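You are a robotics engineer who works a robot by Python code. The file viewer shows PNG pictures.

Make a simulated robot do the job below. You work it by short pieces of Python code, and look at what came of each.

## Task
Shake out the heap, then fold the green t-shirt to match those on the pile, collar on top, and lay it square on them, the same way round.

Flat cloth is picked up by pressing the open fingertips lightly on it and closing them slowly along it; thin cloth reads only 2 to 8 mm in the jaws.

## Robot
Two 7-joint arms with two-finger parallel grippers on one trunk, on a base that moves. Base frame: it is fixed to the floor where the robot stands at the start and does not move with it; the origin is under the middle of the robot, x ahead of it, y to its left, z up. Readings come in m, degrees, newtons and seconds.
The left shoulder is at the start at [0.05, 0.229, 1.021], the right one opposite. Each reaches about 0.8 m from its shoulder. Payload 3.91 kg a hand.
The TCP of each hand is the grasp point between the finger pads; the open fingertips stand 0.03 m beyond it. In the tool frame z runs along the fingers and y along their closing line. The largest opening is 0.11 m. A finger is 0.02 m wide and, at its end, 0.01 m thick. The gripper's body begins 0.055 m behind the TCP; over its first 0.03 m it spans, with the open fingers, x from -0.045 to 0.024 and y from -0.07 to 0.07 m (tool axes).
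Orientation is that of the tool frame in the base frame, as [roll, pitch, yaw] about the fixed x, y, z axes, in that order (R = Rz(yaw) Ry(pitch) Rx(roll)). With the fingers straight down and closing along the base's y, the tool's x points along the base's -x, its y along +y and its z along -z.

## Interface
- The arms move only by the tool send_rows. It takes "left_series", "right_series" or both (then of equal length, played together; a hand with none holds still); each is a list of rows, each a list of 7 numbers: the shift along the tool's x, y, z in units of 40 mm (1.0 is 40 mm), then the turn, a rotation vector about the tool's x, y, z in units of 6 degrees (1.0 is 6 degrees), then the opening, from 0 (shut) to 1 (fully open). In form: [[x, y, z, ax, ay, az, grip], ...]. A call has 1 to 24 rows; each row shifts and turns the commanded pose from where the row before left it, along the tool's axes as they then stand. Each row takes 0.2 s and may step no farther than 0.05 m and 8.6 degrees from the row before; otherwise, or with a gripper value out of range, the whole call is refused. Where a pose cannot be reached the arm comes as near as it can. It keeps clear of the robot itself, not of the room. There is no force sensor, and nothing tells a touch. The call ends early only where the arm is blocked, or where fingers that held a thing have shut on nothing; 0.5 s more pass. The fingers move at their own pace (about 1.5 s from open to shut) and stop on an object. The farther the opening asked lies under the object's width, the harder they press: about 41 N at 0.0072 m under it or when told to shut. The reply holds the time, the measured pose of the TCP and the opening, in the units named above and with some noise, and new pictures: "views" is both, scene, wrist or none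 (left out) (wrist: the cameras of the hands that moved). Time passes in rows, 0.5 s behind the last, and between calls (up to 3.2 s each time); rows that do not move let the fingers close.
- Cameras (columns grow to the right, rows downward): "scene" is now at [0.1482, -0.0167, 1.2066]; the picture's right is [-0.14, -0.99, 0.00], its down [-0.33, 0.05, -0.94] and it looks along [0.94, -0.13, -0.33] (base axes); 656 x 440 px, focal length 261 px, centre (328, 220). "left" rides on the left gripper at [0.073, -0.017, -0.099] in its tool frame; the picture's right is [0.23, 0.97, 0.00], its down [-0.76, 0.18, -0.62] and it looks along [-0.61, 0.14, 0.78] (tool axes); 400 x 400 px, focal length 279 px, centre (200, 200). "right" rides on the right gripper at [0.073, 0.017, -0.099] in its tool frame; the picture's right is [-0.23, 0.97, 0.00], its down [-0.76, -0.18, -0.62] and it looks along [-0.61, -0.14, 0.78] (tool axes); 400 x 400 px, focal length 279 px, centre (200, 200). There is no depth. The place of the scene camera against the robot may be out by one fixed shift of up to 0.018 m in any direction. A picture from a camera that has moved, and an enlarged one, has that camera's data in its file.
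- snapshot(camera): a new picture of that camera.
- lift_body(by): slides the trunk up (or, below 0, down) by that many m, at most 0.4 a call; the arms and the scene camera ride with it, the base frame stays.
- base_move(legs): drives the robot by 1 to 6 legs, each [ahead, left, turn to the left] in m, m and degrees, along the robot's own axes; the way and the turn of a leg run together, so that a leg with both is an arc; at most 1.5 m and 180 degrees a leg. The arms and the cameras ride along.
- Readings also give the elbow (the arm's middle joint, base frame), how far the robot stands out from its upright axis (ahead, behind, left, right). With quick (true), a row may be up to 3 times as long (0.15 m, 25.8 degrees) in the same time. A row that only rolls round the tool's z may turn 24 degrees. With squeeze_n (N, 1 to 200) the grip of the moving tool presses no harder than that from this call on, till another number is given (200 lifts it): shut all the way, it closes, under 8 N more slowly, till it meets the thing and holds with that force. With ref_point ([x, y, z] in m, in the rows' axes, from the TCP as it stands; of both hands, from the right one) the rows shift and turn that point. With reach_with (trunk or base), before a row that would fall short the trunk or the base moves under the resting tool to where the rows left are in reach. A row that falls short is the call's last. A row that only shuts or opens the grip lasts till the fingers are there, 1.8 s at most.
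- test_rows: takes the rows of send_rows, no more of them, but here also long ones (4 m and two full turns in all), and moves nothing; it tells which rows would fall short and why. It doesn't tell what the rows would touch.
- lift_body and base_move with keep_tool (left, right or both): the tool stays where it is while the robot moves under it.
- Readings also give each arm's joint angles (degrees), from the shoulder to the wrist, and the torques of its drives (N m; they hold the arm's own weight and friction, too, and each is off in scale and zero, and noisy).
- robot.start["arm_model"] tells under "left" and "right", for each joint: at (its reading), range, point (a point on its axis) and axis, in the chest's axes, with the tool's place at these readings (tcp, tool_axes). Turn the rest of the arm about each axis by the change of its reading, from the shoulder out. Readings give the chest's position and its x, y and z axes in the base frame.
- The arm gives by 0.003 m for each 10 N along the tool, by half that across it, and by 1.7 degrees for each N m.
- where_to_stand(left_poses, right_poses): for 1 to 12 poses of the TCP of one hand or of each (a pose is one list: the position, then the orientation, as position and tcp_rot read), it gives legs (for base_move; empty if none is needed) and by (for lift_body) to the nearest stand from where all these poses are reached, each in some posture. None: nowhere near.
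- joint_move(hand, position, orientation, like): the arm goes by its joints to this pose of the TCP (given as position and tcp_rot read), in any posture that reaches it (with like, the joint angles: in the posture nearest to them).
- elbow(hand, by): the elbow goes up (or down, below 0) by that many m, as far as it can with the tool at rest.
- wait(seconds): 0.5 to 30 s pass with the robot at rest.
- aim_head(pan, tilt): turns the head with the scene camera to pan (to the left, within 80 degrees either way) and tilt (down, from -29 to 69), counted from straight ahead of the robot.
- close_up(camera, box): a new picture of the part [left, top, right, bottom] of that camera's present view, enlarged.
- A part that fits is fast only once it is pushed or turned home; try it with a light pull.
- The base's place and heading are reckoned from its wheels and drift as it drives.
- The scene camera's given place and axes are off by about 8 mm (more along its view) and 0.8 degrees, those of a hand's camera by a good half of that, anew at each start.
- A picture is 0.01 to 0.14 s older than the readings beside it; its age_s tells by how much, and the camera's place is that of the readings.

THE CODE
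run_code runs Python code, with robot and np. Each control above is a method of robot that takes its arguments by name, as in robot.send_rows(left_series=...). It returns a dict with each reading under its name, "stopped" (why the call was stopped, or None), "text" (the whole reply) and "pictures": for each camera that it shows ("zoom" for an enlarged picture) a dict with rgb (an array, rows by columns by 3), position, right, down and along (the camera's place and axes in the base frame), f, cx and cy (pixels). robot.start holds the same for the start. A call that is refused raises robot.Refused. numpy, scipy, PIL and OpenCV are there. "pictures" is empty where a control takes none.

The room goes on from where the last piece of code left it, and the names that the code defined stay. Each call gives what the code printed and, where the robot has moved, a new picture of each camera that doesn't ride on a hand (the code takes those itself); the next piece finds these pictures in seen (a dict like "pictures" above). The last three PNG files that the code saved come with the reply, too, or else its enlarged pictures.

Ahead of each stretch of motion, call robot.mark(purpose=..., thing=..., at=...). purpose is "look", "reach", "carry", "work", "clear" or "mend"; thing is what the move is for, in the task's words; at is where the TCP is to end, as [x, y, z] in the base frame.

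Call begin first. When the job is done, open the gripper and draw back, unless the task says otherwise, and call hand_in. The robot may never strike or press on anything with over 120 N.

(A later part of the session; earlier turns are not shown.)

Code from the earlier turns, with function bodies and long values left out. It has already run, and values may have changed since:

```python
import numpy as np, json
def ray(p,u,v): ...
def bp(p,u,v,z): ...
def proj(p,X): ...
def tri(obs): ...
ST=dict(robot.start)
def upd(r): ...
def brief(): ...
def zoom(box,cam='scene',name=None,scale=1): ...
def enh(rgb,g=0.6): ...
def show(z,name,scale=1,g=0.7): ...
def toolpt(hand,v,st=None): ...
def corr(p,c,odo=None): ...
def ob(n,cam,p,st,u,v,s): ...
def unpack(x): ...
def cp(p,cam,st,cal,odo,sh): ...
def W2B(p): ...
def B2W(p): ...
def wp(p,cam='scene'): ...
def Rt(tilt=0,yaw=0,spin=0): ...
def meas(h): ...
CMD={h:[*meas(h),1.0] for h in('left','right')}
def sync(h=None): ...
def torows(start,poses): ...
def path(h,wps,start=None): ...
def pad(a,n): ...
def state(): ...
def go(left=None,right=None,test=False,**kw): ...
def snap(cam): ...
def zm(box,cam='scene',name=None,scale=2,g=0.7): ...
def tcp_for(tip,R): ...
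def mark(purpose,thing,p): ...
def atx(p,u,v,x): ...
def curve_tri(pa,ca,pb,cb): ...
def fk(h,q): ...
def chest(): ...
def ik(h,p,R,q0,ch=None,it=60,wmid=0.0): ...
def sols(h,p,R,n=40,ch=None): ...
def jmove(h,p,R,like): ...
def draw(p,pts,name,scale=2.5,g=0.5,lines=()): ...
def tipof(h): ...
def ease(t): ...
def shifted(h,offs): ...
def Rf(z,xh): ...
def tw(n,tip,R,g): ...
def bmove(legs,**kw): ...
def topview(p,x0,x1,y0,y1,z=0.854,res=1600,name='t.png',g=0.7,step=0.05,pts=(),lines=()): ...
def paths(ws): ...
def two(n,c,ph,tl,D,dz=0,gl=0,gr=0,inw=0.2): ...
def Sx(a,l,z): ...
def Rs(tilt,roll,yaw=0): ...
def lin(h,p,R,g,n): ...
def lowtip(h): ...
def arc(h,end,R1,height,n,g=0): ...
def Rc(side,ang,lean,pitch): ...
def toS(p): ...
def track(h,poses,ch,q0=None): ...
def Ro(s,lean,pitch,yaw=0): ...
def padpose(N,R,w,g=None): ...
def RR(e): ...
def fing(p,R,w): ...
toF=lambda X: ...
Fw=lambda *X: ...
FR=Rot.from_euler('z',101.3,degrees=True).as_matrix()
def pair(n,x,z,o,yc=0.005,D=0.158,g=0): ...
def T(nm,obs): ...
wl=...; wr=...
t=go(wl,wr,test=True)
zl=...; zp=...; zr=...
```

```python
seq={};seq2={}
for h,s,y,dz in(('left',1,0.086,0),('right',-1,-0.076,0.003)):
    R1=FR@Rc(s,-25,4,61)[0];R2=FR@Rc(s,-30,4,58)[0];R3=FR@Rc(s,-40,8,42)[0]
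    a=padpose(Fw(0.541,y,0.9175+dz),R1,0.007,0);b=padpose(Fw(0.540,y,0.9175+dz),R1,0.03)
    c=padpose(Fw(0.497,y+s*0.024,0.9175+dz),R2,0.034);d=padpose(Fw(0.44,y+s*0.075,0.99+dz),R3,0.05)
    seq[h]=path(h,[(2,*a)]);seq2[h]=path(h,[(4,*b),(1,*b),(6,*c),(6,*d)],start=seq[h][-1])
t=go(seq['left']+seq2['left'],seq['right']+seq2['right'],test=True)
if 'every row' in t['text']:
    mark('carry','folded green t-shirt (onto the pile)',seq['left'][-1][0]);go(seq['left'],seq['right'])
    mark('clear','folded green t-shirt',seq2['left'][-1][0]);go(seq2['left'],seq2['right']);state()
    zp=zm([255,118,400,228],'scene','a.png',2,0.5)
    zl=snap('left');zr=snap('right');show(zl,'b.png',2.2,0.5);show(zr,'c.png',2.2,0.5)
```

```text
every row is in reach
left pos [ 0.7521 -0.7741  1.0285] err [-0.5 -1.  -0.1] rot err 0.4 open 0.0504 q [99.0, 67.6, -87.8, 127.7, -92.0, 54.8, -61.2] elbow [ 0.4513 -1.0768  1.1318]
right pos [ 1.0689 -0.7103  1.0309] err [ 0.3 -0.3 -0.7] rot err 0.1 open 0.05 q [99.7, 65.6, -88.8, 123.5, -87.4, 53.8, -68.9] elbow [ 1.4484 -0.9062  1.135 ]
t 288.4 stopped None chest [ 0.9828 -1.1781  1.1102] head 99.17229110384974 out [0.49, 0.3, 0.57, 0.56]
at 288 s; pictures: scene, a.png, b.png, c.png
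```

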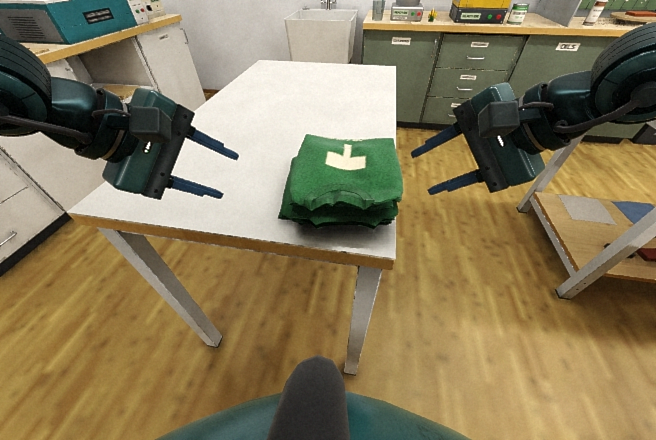

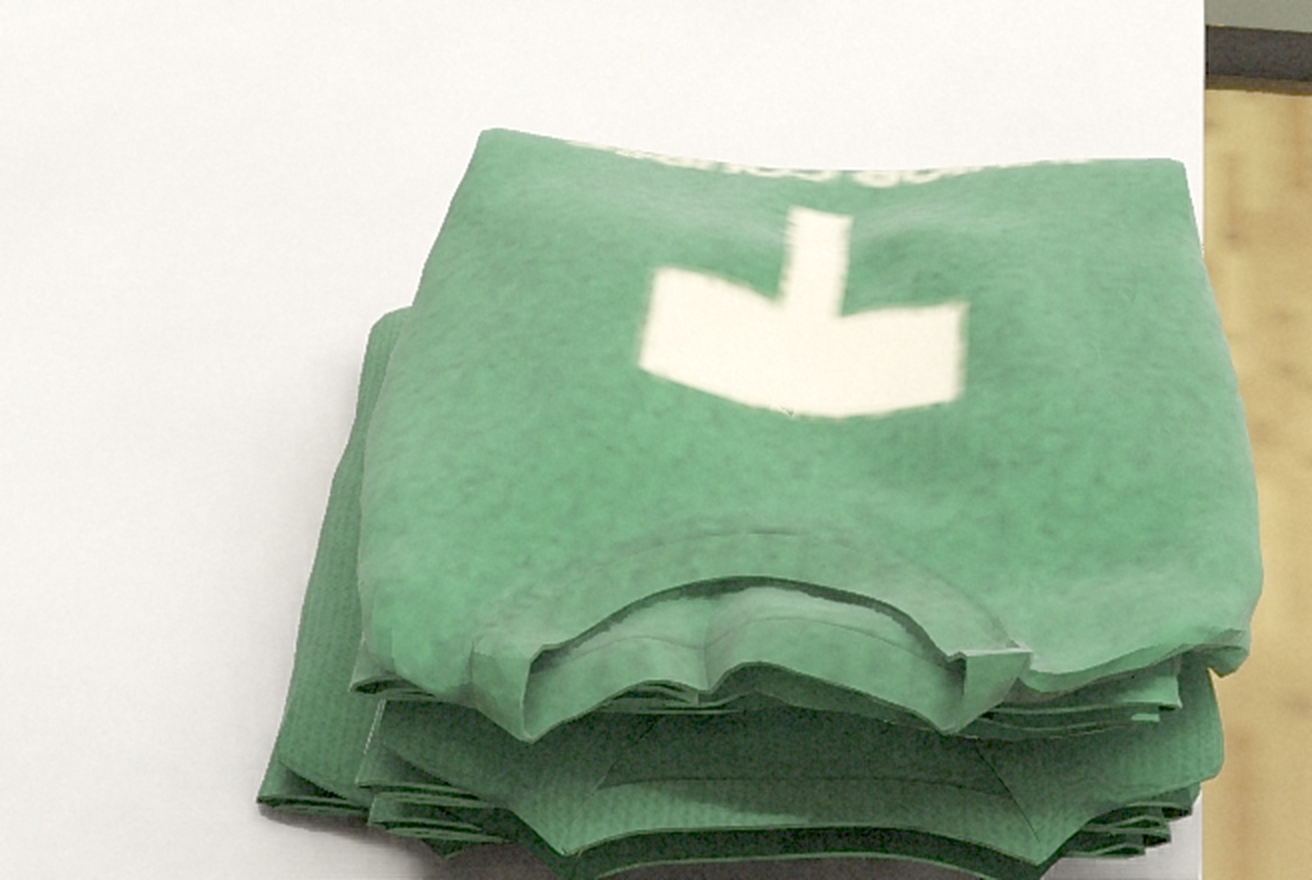

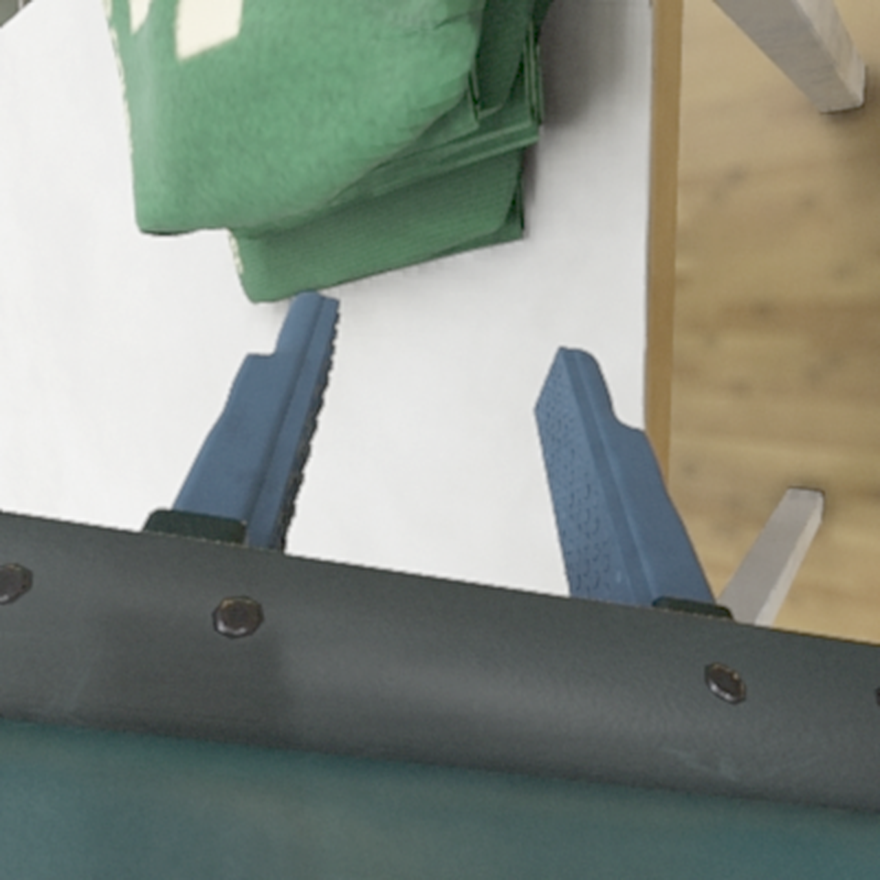

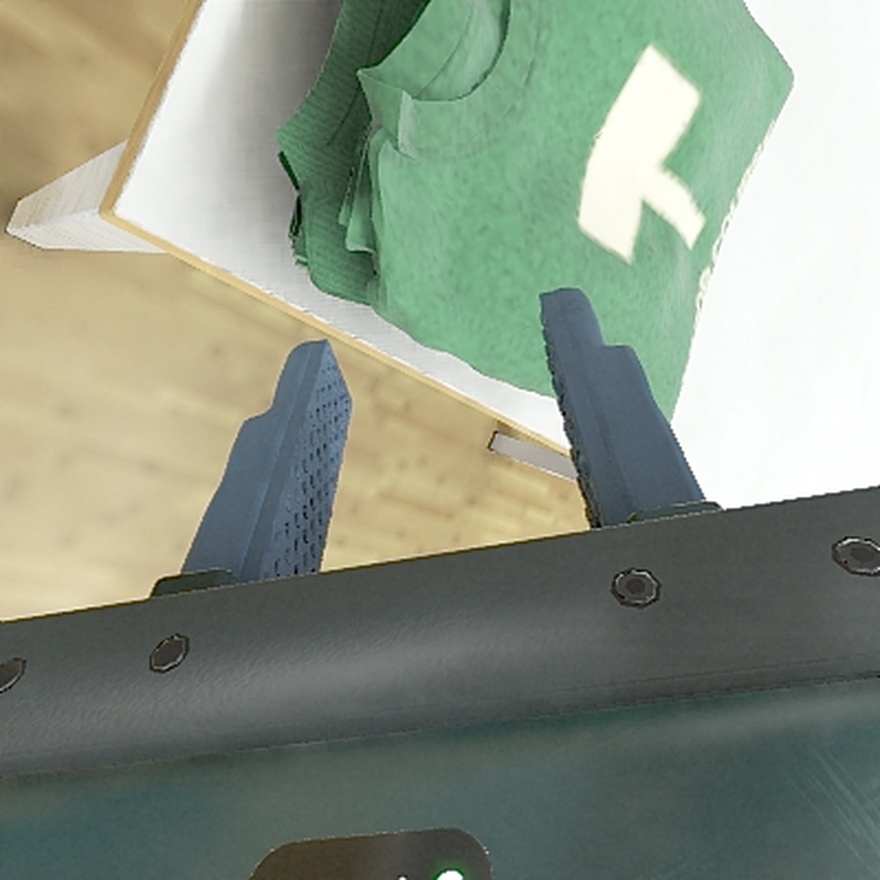

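```python
zp_old_pos=zp['position']
zq=zm([265,122,415,236],'scene','a.png',2,0.45)
zl2=zm([40,0,270,160],'left','b.png',2.4,0.45);zr2=zm([110,0,380,210],'right','c.png',2.4,0.45)
print(ST['text'])
print(zq['rgb'].shape,zl2['rgb'].shape,zr2['rgb'].shape)
```

```text
time_s: 0.0
left_position: [0.4017, 0.1008, 1.0906]
left_tcp_rot: [-179.9, -0.3, -180.0]
left_opening: 0.11
left_joint angles: [137.2, 27.1, -104.9, 90.9, -48.2, 97.9, -118.7]
left_joint torques: [10.66, -0.77, 4.97, -3.79, 0.0, -0.05, -0.02]
left_elbow: [0.2469, 0.3532, 1.2259]
right_position: [0.379, -0.1657, 1.1914]
right_tcp_rot: [179.5, 0.3, 180.0]
right_opening: 0.11
right_joint angles: [159.0, 26.5, -124.4, 80.5, -33.4, 105.5, -137.1]
right_joint torques: [8.46, -1.26, 3.35, -4.66, 0.08, 0.02, 0.01]
right_elbow: [0.1629, -0.352, 1.282]
trunk travel left (down, up): [-0.241, 0.262]
robot x, y, heading: [-0.0021, 0.0024, 0.2]
stands out: [0.45, 0.3, 0.42, 0.43]
chest position: [0.0, 0.0001, 1.0208]
chest axes: [[1.0, 0.0, 0.0], [0.0, 1.0, 0.0], [0.0, 0.0, 1.0]]
head pan, tilt: [-8.0, 19.2]
(440, 656, 3) (400, 400, 3) (400, 400, 3)
at 288 s; pictures: a.png, b.png, c.png
```

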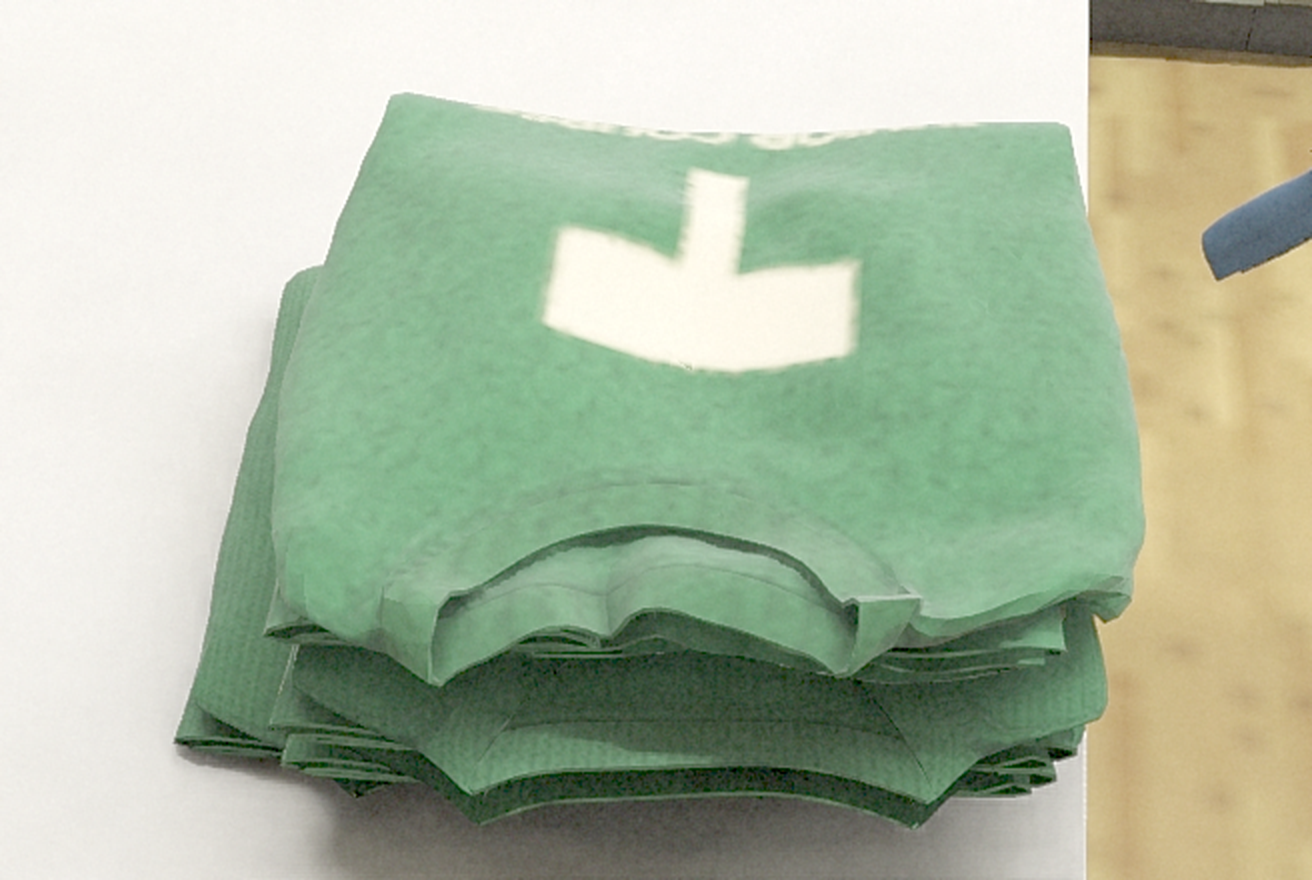

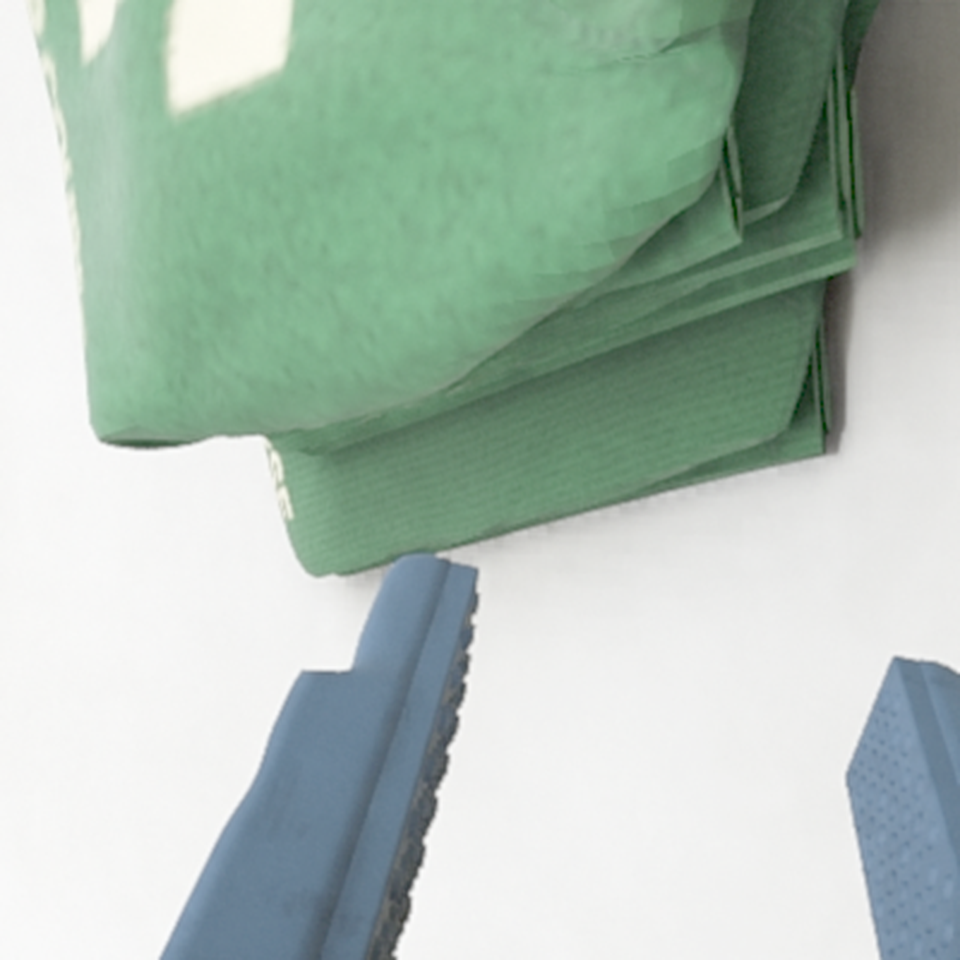

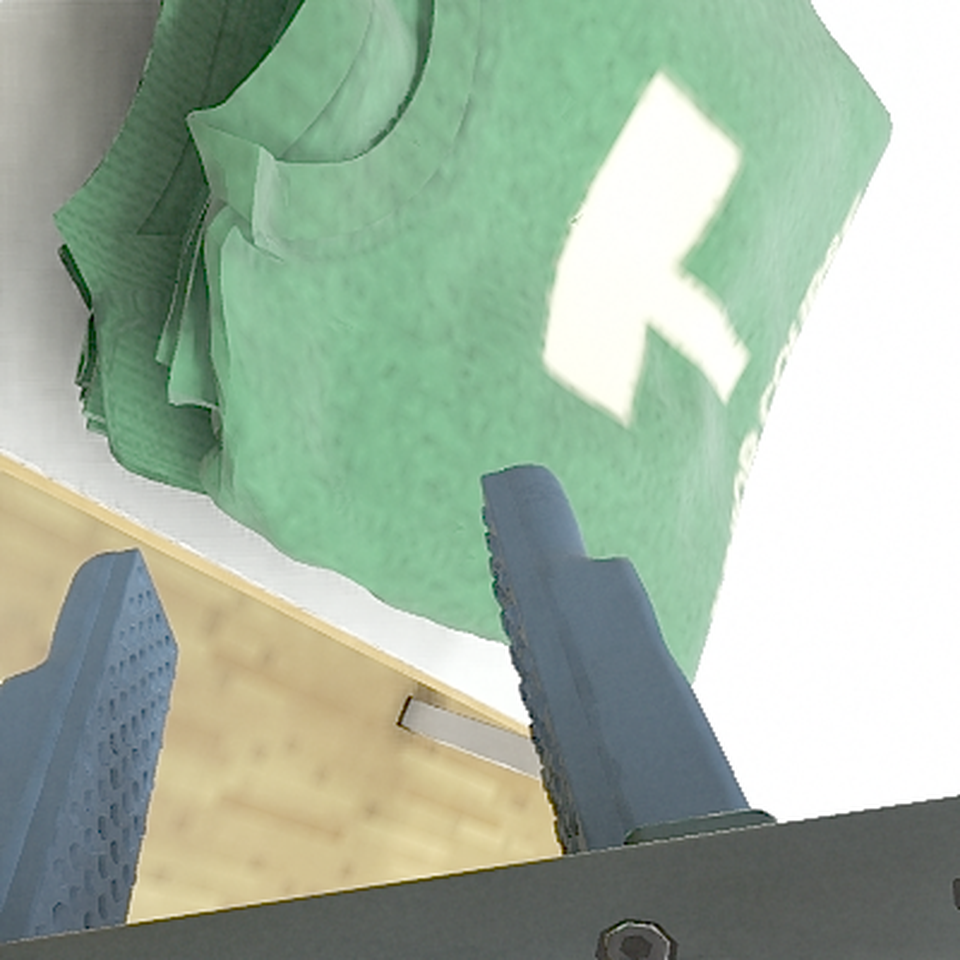

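```python
Lz=lambda u,v:(zl2,u/2.4,v/2.4);Rz_=lambda u,v:(zr2,u/2.4,v/2.4);Sz=lambda u,v:(zq,u/2,v/2)
T('bottom hem L',[Lz(823,452),Sz(175,742)])
T('2nd hem L',[Lz(854,266),Sz(281,768)])
T('top hem L',[Lz(841,238),Sz(270,726)])
T('my hem L',[Lz(740,243),Sz(264,634)])
T('top collar tip R',[Rz_(54,215),Sz(930,805)])
T('top shoulder R',[Rz_(112,455),Sz(1103,715)])
T('my collar tip R',[Rz_(189,118),Sz(846,680)])
T('my hem R',[Rz_(170,403),Sz(1063,651)])
T('my fold L',[Lz(92,425),Sz(394,97),Rz_(890,125)])
T('my head near L',[Lz(290,65),Sz(542,320),Rz_(660,71)])
T('my head far L',[Lz(174,115),Sz(559,229),Rz_(742,152)])
T('my head near R',[Sz(856,351),Rz_(543,358)])
T('my head far R',[Sz(860,260),Rz_(628,426)])
sc=snap('scene')
print('before / now, back-projected at fixed height')
for nm,z,a,b in[('top tip L',0.902,(302.9,210.6),(470,795)),('top tip R',0.900,(358.1,209.25),(930,805)),('2nd tip L',0.882,(305.6,216.25),(483,825)),('2nd tip R',0.882,(359,213.75),(918,827)),('bottom tip L',0.862,(300.75,224.1),(358,797)),('top hem L',0.897,(277.6,204.1),(270,726)),('bottom hem L',0.855,(277.1,217.5),(175,742))]:
    A_=toF(bp(sc,*a,z));B_=toF(bp(zq,b[0]/2,b[1]/2,z));print(nm,A_.round(4),B_.round(4),(B_-A_).round(4))
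print('bottom fold L',toF(bp(zl2,305/2.4,570/2.4,0.865)),'2nd side L',toF(bp(zl2,320/2.4,452/2.4,0.878)),toF(bp(zl2,854/2.4,266/2.4,0.878)))
print('right side',toF(bp(zr2,130/2.4,474/2.4,0.9)),toF(bp(zr2,205/2.4,492/2.4,0.9)),'mine',toF(bp(zr2,300/2.4,562/2.4,0.925)),toF(bp(zr2,490/2.4,636/2.4,0.925)))
print('table edge',toF(bp(zr2,10/2.4,458/2.4,0.849)),toF(bp(zr2,520/2.4,725/2.4,0.849)))
```

```text
bottom hem L [0.5084 0.1074 0.8613] [[1.8, 0.9], [1.4, -1.7]]
2nd hem L [0.4824 0.0757 0.8777] [[2.7, 1.2], [1.8, -2.4]]
top hem L [0.474  0.076  0.8997] [[1.1, 0.5], [0.7, -0.9]]
my hem L [0.484  0.0758 0.9206] [[1.5, 0.6], [0.8, -1.3]]
top collar tip R [ 0.4463 -0.0774  0.8969] [[-1.7, 0.9], [-1.5, -1.7]]
top shoulder R [ 0.4714 -0.1236  0.8988] [[0.3, -0.1], [0.2, 0.2]]
my collar tip R [ 0.4591 -0.0568  0.9257] [[-2.3, 1.0], [-1.5, -2.2]]
my hem R [ 0.473  -0.1107  0.9188] [[0.0, 0.0], [-0.0, -0.0]]
my fold L [0.6904 0.047  0.9465] [[-3.3, 3.5], [5.8, 1.0], [-2.2, -2.5]]
my head near L [0.5738 0.0066 0.9447] [[-5.9, 3.3], [4.0, 1.3], [-3.7, -2.9]]
my head far L [0.6096 0.0012 0.9503] [[-4.1, 2.9], [4.0, 0.1], [-3.3, -2.4]]
my head near R [ 0.5643 -0.0716  0.9412] [[-0.3, -1.0], [-0.9, 0.2]]
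my head far R [ 0.6048 -0.0778  0.9426] [[-0.2, -0.9], [-0.8, 0.1]]
before / now, back-projected at fixed height
top tip L [0.4848 0.0528 0.902 ] [0.4471 0.0283 0.902 ] [-0.0378 -0.0245  0.    ]
top tip R [ 0.4872 -0.0511  0.9   ] [ 0.4424 -0.0772  0.9   ] [-0.0448 -0.026   0.    ]
2nd tip L [0.4898 0.0492 0.882 ] [0.4559 0.026  0.882 ] [-0.0339 -0.0233  0.    ]
2nd tip R [ 0.4934 -0.0549  0.882 ] [ 0.4519 -0.078   0.882 ] [-0.0414 -0.0231  0.    ]
bottom tip L [0.4881 0.0602 0.862 ] [0.4849 0.0587 0.862 ] [-0.0032 -0.0014  0.    ]
top hem L [0.5101 0.1034 0.897 ] [0.4761 0.0768 0.897 ] [-0.034  -0.0266  0.    ]
bottom hem L [0.5153 0.111  0.855 ] [0.5134 0.1096 0.855 ] [-0.0019 -0.0014  0.    ]
bottom fold L [0.7193 0.0844 0.865 ] 2nd side L [0.6776 0.0556 0.878 ] [0.4835 0.0746 0.878 ]
right side [ 0.4763 -0.1269  0.9   ] [ 0.498 -0.126  0.9  ] mine [ 0.5142 -0.1381  0.925 ] [ 0.59   -0.1454  0.925 ]
table edge [ 0.4655 -0.1279  0.849 ] [ 0.7093 -0.1808  0.849 ]
at 288 s; pictures: none, as the robot has not moved
```

```python
RmL=FR@Rc(1,-10,20,15)[0];RmR=FR@Rc(-1,0,20,0)[0]
def Lt(n,xl,y,z=0.882,g=0.0): return tw(n,Fw(xl-0.0115,y,z),RmL,g)
def Rt_(n,x,yl,z=0.879,g=0.87): return tw(n,Fw(x,yl-0.0094,z),RmR,g)
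wl=path('left',[tw(6,Fw(0.415,0.085,0.96),FR@Rc(1,-20,16,24)[0],0.1),Lt(4,0.430,0.05,0.905),Lt(3,0.436,0.048)])
wr=path('right',[tw(4,Fw(0.51,-0.185,1.0),FR@Rc(-1,-20,14,20)[0],0.65),Rt_(4,0.570,-0.168,0.955),Rt_(5,0.574,-0.158)])
wl2=path('left',[Lt(9,0.487,0.064)],start=wl[-1]);wr2=path('right',[Rt_(9,0.604,-0.112)],start=wr[-1])
t=go(wl+wl2,wr+wr2,test=True)
if 'every row' in t['text']:
    mark('mend','pile (square the shifted shirts)',wr2[-1][0])
    go(wl+wl2,wr+wr2);state()
    zq=zm([265,122,415,236],'scene','a.png',2,0.45)
    zl=snap('left');zr=snap('right');show(zl,'b.png',2.2,0.5);show(zr,'c.png',2.2,0.5)
```

```text
every row is in reach
left pos [ 0.8358 -0.7294  0.9089] err [-0.7 -0.8 -0.3] rot err 0.2 open 0.0 q [89.7, 40.3, -95.3, 109.0, -96.3, 60.2, -25.1] elbow [ 0.5264 -0.9491  1.1079]
right pos [ 1.0137 -0.5568  0.9058] err [ 0.8 -0.5 -1.4] rot err 0.3 open 0.096 q [90.1, 22.4, -96.4, 53.1, -68.0, 76.2, -64.7] elbow [ 1.2531 -0.7857  1.1092]
t 293.2 stopped None chest [ 0.983  -1.1781  1.1112] head 99.17229110384974 out [0.67, 0.3, 0.48, 0.39]
at 293 s; pictures: scene, a.png, b.png, c.png
```

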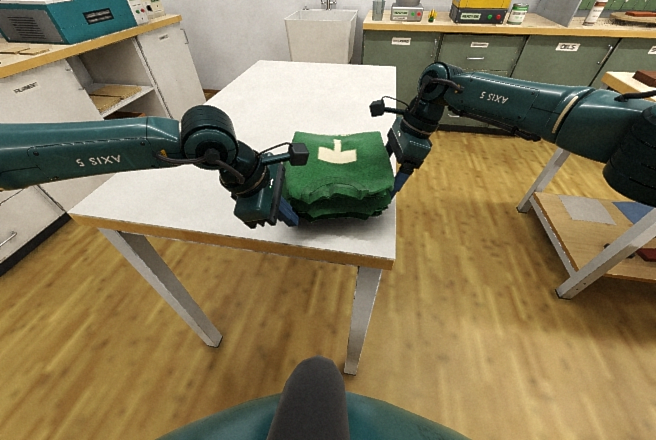

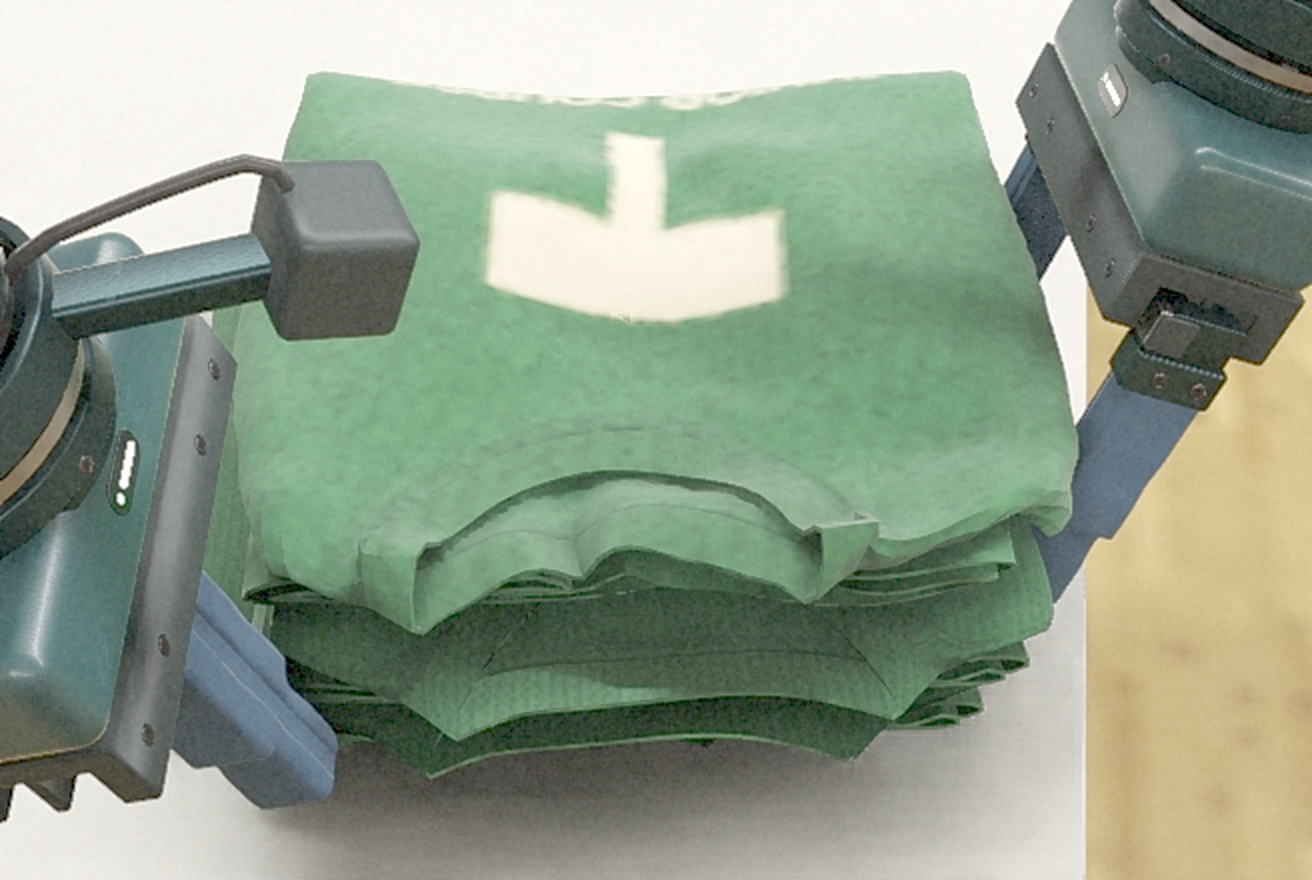

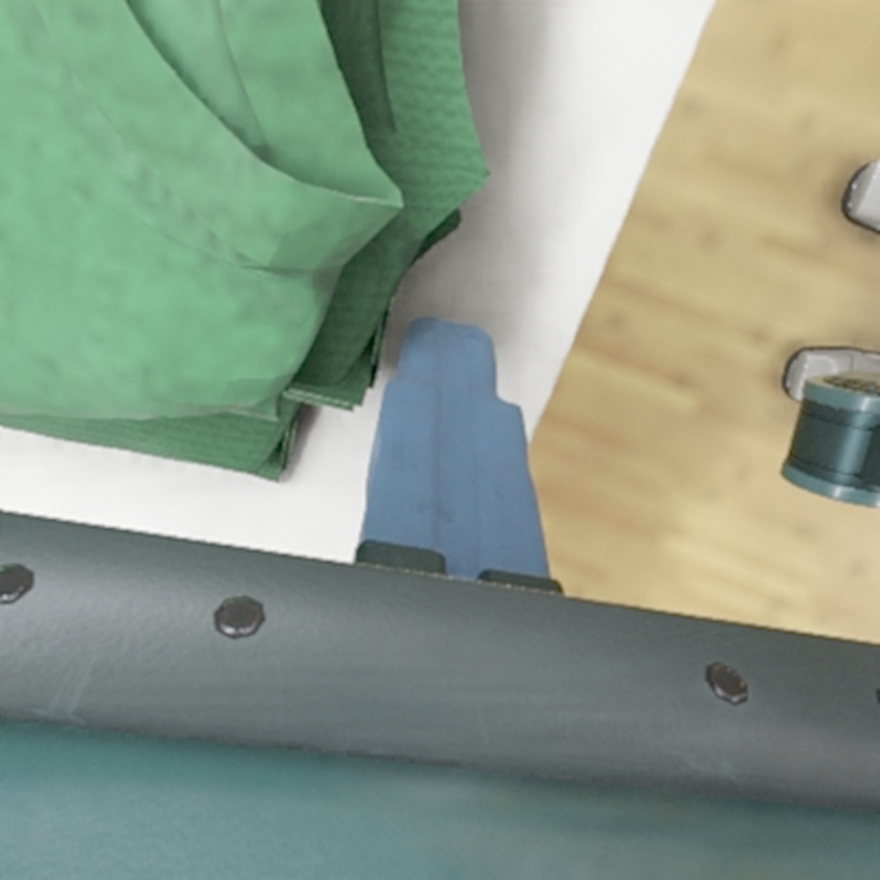

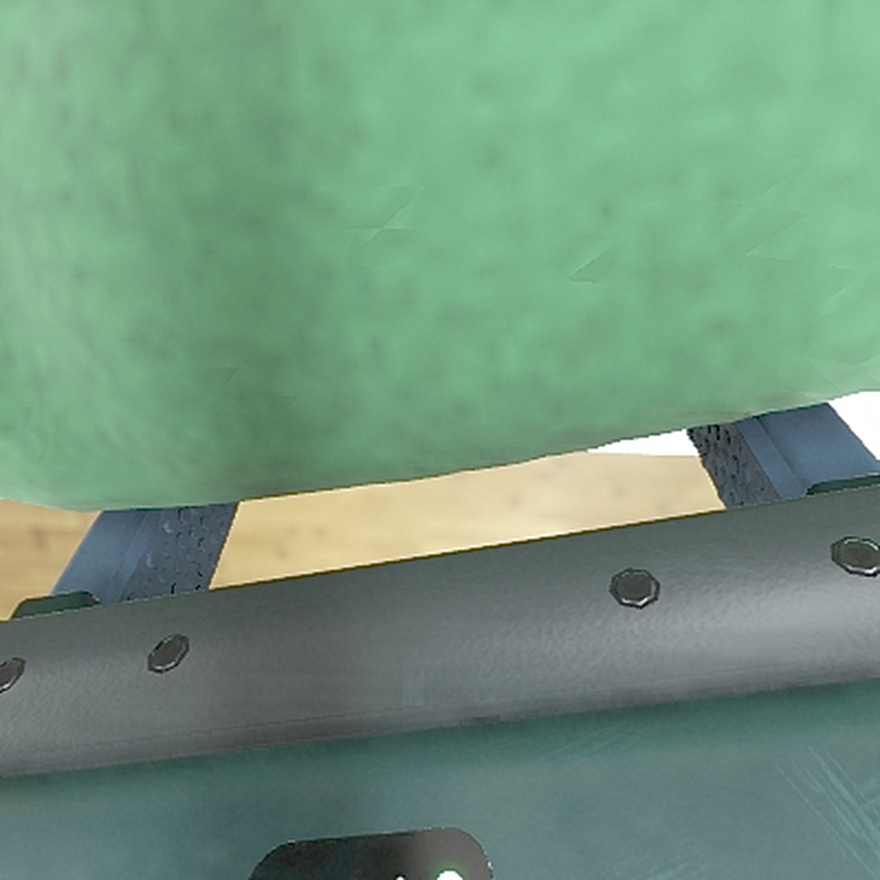

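```python
ORI={'top tip L':(0.902,(302.9,210.6)),'top tip R':(0.900,(358.1,209.25)),'2nd tip L':(0.882,(305.6,216.25)),'2nd tip R':(0.882,(359,213.75)),'bottom tip L':(0.862,(300.75,224.1)),'bottom tip R':(0.862,(353.25,223.6)),'top hem L':(0.897,(277.6,204.1)),'bottom hem L':(0.855,(277.1,217.5))}
def off(z_,d,k=2):
    for nm,b in d.items():
        z,a=ORI[nm];A_=toF(bp(sc,*a,z));B_=toF(bp(z_,b[0]/k,b[1]/k,z));print(nm,A_.round(4),B_.round(4),'off',(B_-A_).round(4))
off(zq,{'top tip L':(458,741),'top tip R':(895,720),'2nd tip L':(432,778),'2nd tip R':(853,760),'bottom tip R':(708,745)})
T('top tip L',[(zl,489/2.2,177/2.2),(zq,458/2,741/2)])
T('2nd tip L',[(zl,459/2.2,217/2.2),(zq,432/2,778/2)])
T('my tip L',[(zl,402/2.2,204/2.2),(zq,417/2,635/2)])
print('top hem',toF(bp(zl,354/2.2,408/2.2,0.897)),'bottom hem',toF(bp(zl,279/2.2,479/2.2,0.858)),'2nd hem',toF(bp(zl,370/2.2,386/2.2,0.878)))
print('my head',toF(bp(zq,485/2,284/2,0.944)),toF(bp(zq,788/2,295/2,0.941)))
```

```text
top tip L [0.4848 0.0528 0.902 ] [0.4657 0.0312 0.902 ] off [-0.0191 -0.0216  0.    ]
top tip R [ 0.4872 -0.0511  0.9   ] [ 0.4714 -0.0734  0.9   ] off [-0.0159 -0.0223  0.    ]
2nd tip L [0.4898 0.0492 0.882 ] [0.4729 0.0385 0.882 ] off [-0.0169 -0.0107  0.    ]
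2nd tip R [ 0.4934 -0.0549  0.882 ] [ 0.4758 -0.0656  0.882 ] off [-0.0176 -0.0107 -0.    ]
bottom tip R [ 0.4862 -0.0443  0.862 ] [ 0.5018 -0.0326  0.862 ] off [ 0.0157  0.0117 -0.    ]
top tip L [0.469  0.0293 0.8993] [[0.2, 5.2], [4.2, -1.1]]
2nd tip L [0.4766 0.0364 0.8788] [[0.1, 5.0], [4.8, -1.0]]
my tip L [0.4798 0.0378 0.9237] [[0.4, 6.5], [4.5, -1.0]]
top hem [0.4923 0.0776 0.897 ] bottom hem [0.5245 0.1145 0.858 ] 2nd hem [0.4939 0.0764 0.878 ]
my head [0.5953 0.0234 0.944 ] [ 0.5918 -0.0573  0.941 ]
at 293 s; pictures: none, as the robot has not moved
```

```python
print('table leg foot',toF(bp(sc,351,373,0)),toF(bp(sc,212,345,0)))
print('wheel fronts',toF(bp(zl,785/2.2,370/2.2,0.07)),toF(bp(zl,843/2.2,200/2.2,0.07)),'knee',toF(bp(zl,785/2.2,450/2.2,0.3)))
zl2=zm([60,60,240,240],'left','b.png',2.2,0.4)
def Rv(xhead,tilt):
    "fingers down, tips leading along xhead (deg in F) by tilt; camera on that side"
    return FR@Rt(tilt,xhead)
c0,C0=chest()
for fwd in (0.10,0.13,0.16):
  for dz in (0,0.08):
    ch=(c0+FR@np.array([fwd,0,dz]),C0)
    for nm,R_ in (('cam in',Rv(-135,4)),('cam out',Rv(45,-4))):
        w=path('left',[tw(8,Fw(0.62,0.16,0.97),FR@Rt(5,-90 if nm=='cam in' else -10),0.9),tw(8,Fw(0.725,0.085,0.862),R_,0.9)])
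        o=track('left',w,ch);print(fwd,dz,nm,o[-1])
    w=path('right',[tw(8,Fw(0.50,-0.095,0.878),Rv(45,8),0.9)]);print('   right',track('right',w,ch)[-1])
```

```text
table leg foot [ 0.4349 -0.0849  0.    ] [0.5652 0.5342 0.    ]
wheel fronts [0.0826 0.1387 0.07  ] [ 0.0734 -0.0957  0.07  ] knee [0.1476 0.2048 0.3   ]
0.1 0 cam in (array([  89.,    3.,  -96.,   32.,  -82.,   87., -104.]), np.float64(0.0002), array([ 0.68, -0.76,  1.1 ]), 26)
0.1 0 cam out (array([ 89.,   3., -98.,  32., -79.,  86.,  76.]), np.float64(0.0002), array([ 0.68, -0.76,  1.11]), 26)
   right (array([ 104.,   37., -109.,  118.,  -89.,   69.,   32.]), np.float64(0.0), array([ 1.31, -0.72,  1.17]), 26)
0.1 0.08 cam in (array([  81.,   -2.,  -99.,   22.,  -82.,   80., -110.]), np.float64(0.0001), array([ 0.71, -0.76,  1.14]), 20)
0.1 0.08 cam out (array([ 80.,  -2., -95.,  22., -85.,  81.,  70.]), np.float64(0.0001), array([ 0.71, -0.76,  1.14]), 20)
   right (array([  94.,   36., -113.,  115., -101.,   63.,   34.]), np.float64(0.0), array([ 1.3 , -0.71,  1.2 ]), 29)
0.13 0 cam in (array([ 90.,  12., -96.,  51., -82.,  85., -94.]), np.float64(0.0), array([ 0.63, -0.74,  1.11]), 30)
0.13 0 cam out (array([ 91.,  11., -99.,  51., -80.,  84.,  86.]), np.float64(0.0), array([ 0.63, -0.74,  1.11]), 31)
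   right (array([ 104.,   39., -108.,  124.,  -91.,   70.,   37.]), np.float64(0.0), array([ 1.32, -0.69,  1.17]), 20)
0.13 0.08 cam in (array([  83.,    9., -100.,   45.,  -83.,   77.,  -97.]), np.float64(0.0001), array([ 0.65, -0.74,  1.15]), 32)
0.13 0.08 cam out (array([ 81.,   9., -96.,  46., -88.,  79.,  83.]), np.float64(0.0001), array([ 0.65, -0.74,  1.14]), 32)
   right (array([  93.,   38., -112.,  121., -105.,   65.,   40.]), np.float64(0.0), array([ 1.31, -0.68,  1.2 ]), 23)
0.16 0 cam in (array([ 90.,  17., -97.,  64., -83.,  84., -87.]), np.float64(0.0), array([ 0.6 , -0.72,  1.11]), 31)
0.16 0 cam out (array([ 92.,  17., -99.,  64., -81.,  83.,  93.]), np.float64(0.0), array([ 0.6 , -0.72,  1.12]), 32)
   right (array([ 104.,   40., -108.,  130.,  -93.,   71.,   42.]), np.float64(0.0), array([ 1.32, -0.67,  1.16]), 14)
0.16 0.08 cam in (array([  84.,   15., -101.,   59.,  -85.,   76.,  -89.]), np.float64(0.0), array([ 0.61, -0.72,  1.15]), 38)
0.16 0.08 cam out (array([ 81.,  15., -96.,  59., -89.,  79.,  91.]), np.float64(0.0), array([ 0.61, -0.72,  1.14]), 36)
   right (array([  91.,   39., -112.,  127., -108.,   67.,   45.]), np.float64(0.0), array([ 1.31, -0.66,  1.19]), 17)
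at 293 s; pictures: b.png
```

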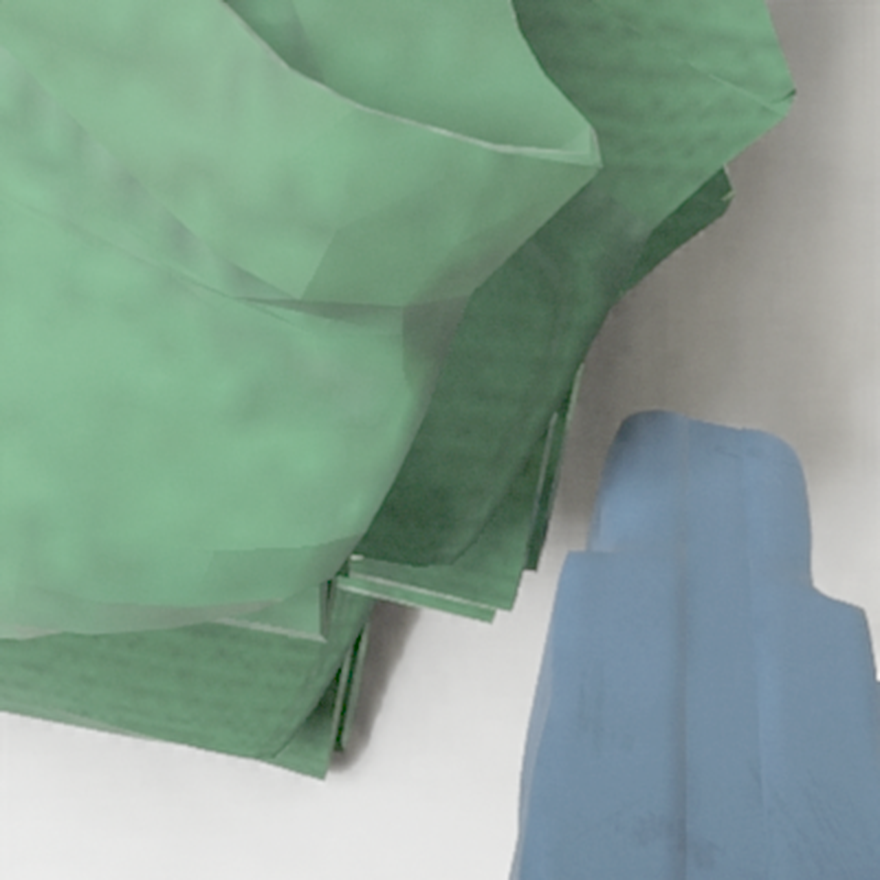

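```python
def strad(n,A_,B_,z,tilt,toward):
    "leading pad edges at A_ and B_ (F frame), tips' centre at height z, camera and tilt toward the stack"
    A_=np.array(A_,float);B_=np.array(B_,float);w=np.linalg.norm(A_-B_);u=(A_-B_)/w;x=np.array([-u[1],u[0]]);M=(A_+B_)/2
    x*=np.sign(x@(np.array(toward)-M));M=M-0.01*x
    return tw(n,Fw(M[0],M[1],z),FR@Rt(tilt,np.degrees(np.arctan2(x[1],x[0]))),w/0.11)
PA=np.array([0.590,-0.101]);PB=np.array([0.504,-0.070]);PC=np.array([0.735,0.052]);PD=np.array([0.658,0.098]);cen=(0.62,0)
o=np.array([-0.034,-0.040]);o2=np.array([-0.040,-0.068])
wr=path('right',[Rt_(3,0.595,-0.146,0.882),strad(6,PA+o2,PB+o2,0.882,10,cen),strad(3,PA+o,PB+o,0.879,9,cen)])
wl=path('left',[Lt(2,0.474,0.068,0.886),tw(5,Fw(0.46,0.13,0.95),FR@Rt(12,-85),0.4),tw(5,Fw(0.53,0.145,0.975),FR@Rt(8,-105),0.7)])
t=go(wl,wr,test=True)
if 'every row' in t['text']:
    mark('mend','pile (square the shifted shirts)',wr[-1][0]);go(wl,wr)
    gl,gr=CMD['left'][2],CMD['right'][2]
    r=bmove([[0.125,0,0]],keep_tool='right');CMD['left'][2],CMD['right'][2]=gl,gr
    o=np.array([0.030,0.028])
    wl=path('left',[strad(6,PC+o,PD+o,0.935,3,cen)])
    t=go(wl,test=True)
    if 'every row' in t['text']:
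        mark('mend','pile (square the shifted shirts)',wl[-1][0]);go(wl)
    state()
    sc2=snap('scene');c_=proj(sc2,Fw(0.59,0,0.9))
    zq=zm([int(c_[0]-100),int(c_[1]-70),int(c_[0]+100),int(c_[1]+70)],'scene','a.png',2,0.45)
    zl=snap('left');zr=snap('right');show(zl,'b.png',2.2,0.5);show(zr,'c.png',2.2,0.5)
```

```text
every row is in reach
every row is in reach
left pos [ 0.748  -0.4782  0.9643] err [ 0.2  0.1 -0.7] rot err 0.0 open 0.0896 q [96.2, 15.7, -93.9, 52.2, -81.0, 91.5, -82.0] elbow [ 0.6182 -0.7498  1.1421]
right pos [ 1.0414 -0.6462  0.908 ] err [-0.2  0.3 -0.1] rot err 0.0 open 0.0932 q [102.6, 47.2, -107.5, 121.1, -86.9, 69.6, -0.1] elbow [ 1.3594 -0.7146  1.1542]
t 300.9 stopped None chest [ 0.9637 -1.0514  1.1111] head 99.07229110384975 out [0.66, 0.3, 0.36, 0.51]
at 301 s; pictures: scene, a.png, b.png, c.png
```

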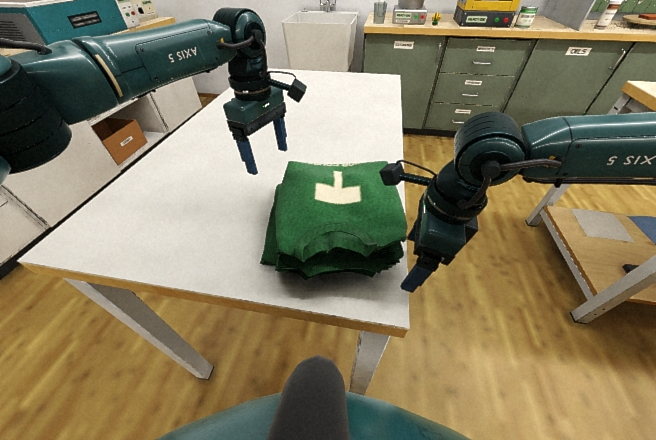

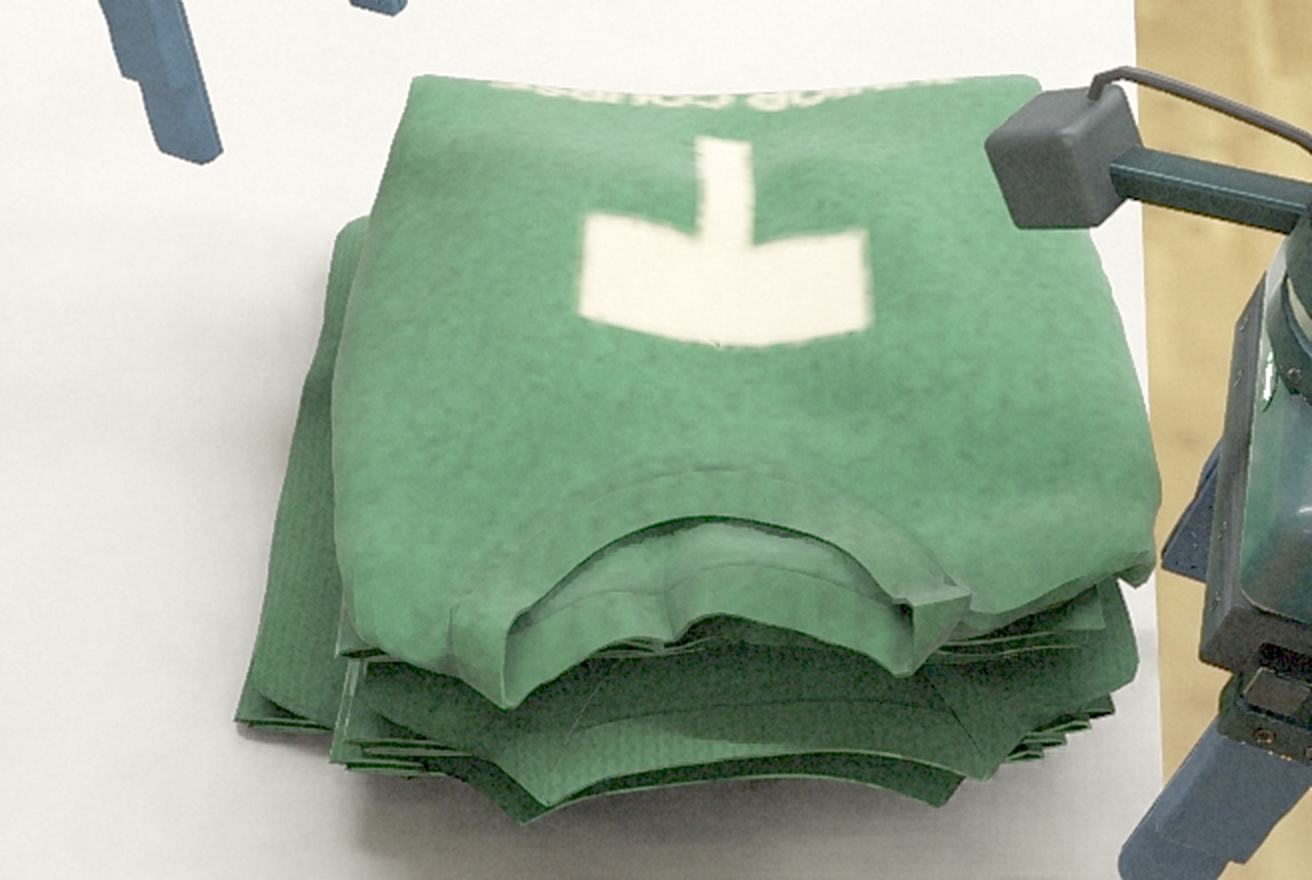

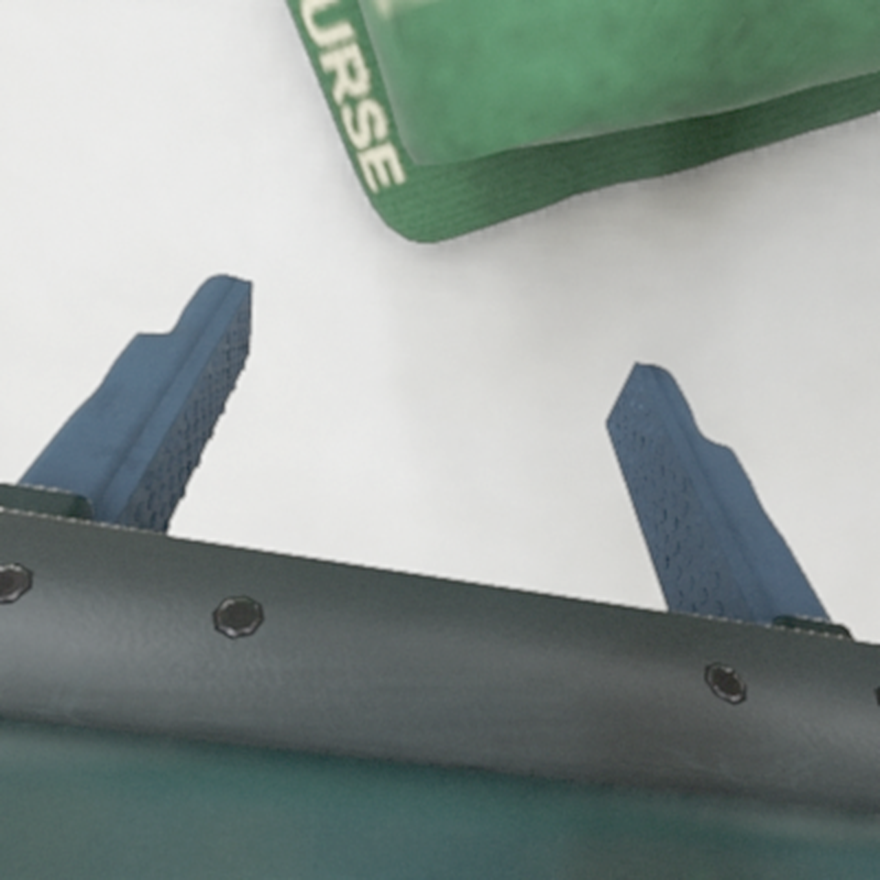

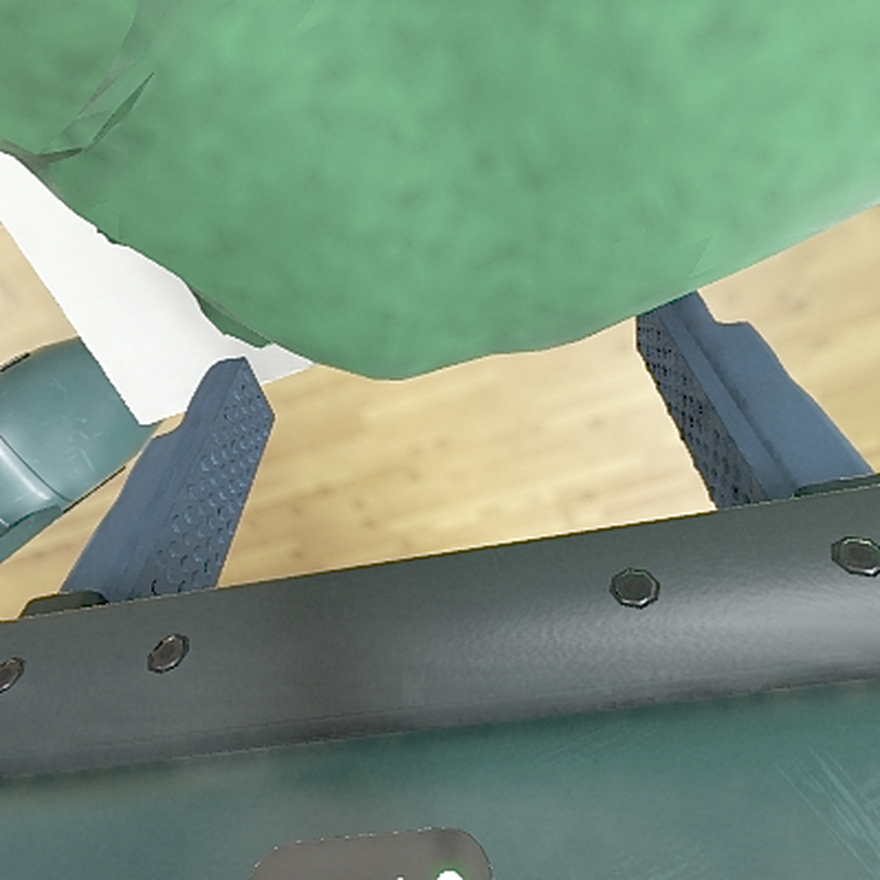

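```python
off(zq,{'top tip L':(549,806),'top tip R':(986,779),'2nd tip L':(525,824),'2nd tip R':(941,807),'top hem L':(329,762),'bottom hem L':(234,719)})
print('table corner before',toF(bp(sc,394.3,261.3,0.849)),'now',toF(bp(sc2,409.3,329.3,0.849)),toF(bp(zr,142/2.2,424/2.2,0.849)))
for nm,u,v in[('far face',285,2),('far face',330,110),('far face',372,200),('corner',420,242),('left face',500,222),('left face',600,188),('left face',700,165),('left face',878,110)]:
    print(nm,toF(bp(zl,u/2.2,v/2.2,0.863)).round(4))
T('my corner',[(zl,418/2.2,164/2.2),(zq,416/2,77/2)])
print('my far edge',toF(bp(zl,360/2.2,2/2.2,0.93)),'my left side',toF(bp(zl,650/2.2,125/2.2,0.93)),toF(bp(zl,878/2.2,70/2.2,0.93)))
print('my right side',[toF(bp(zr,u/2.2,v/2.2,0.926)).round(3) for u,v in[(200,290),(390,380),(600,335),(878,205)]])
print('my head',toF(bp(zq,579/2,315/2,0.944)),toF(bp(zq,873/2,327/2,0.941)))
```

```text
top tip L [0.4848 0.0528 0.902 ] [0.469  0.0301 0.902 ] off [-0.0158 -0.0227  0.    ]
top tip R [ 0.4872 -0.0511  0.9   ] [ 0.4744 -0.0751  0.9   ] off [-0.0128 -0.0239  0.    ]
2nd tip L [0.4898 0.0492 0.882 ] [0.4765 0.0373 0.882 ] off [-0.0133 -0.0119  0.    ]
2nd tip R [ 0.4934 -0.0549  0.882 ] [ 0.4781 -0.0668  0.882 ] off [-0.0153 -0.0119  0.    ]
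top hem L [0.5101 0.1034 0.897 ] [0.4863 0.0848 0.897 ] off [-0.0238 -0.0186  0.    ]
bottom hem L [0.5153 0.111  0.855 ] [0.5296 0.1227 0.855 ] off [0.0143 0.0117 0.    ]
table corner before [ 0.4025 -0.1114  0.849 ] now [ 0.4085 -0.1153  0.849 ] [ 0.4103 -0.1169  0.849 ]
far face [0.7506 0.0349 0.863 ]
far face [0.7496 0.0621 0.863 ]
far face [0.7472 0.0893 0.863 ]
corner [0.7371 0.1066 0.863 ]
left face [0.7105 0.1085 0.863 ]
left face [0.6779 0.1081 0.863 ]
left face [0.6474 0.111  0.863 ]
left face [0.596  0.1117 0.863 ]
my corner [0.7241 0.073  0.9379] [[3.0, 9.3], [5.9, 0.8]]
my far edge [0.7258 0.042  0.93  ] my left side [0.6786 0.078  0.93  ] [0.636  0.0819 0.93  ]
my right side [array([ 0.498, -0.095,  0.926]), array([ 0.514, -0.123,  0.926]), array([ 0.547, -0.133,  0.926]), array([ 0.587, -0.136,  0.926])]
my head [0.5971 0.0221 0.944 ] [ 0.5928 -0.0582  0.941 ]
at 301 s; pictures: none, as the robot has not moved
```

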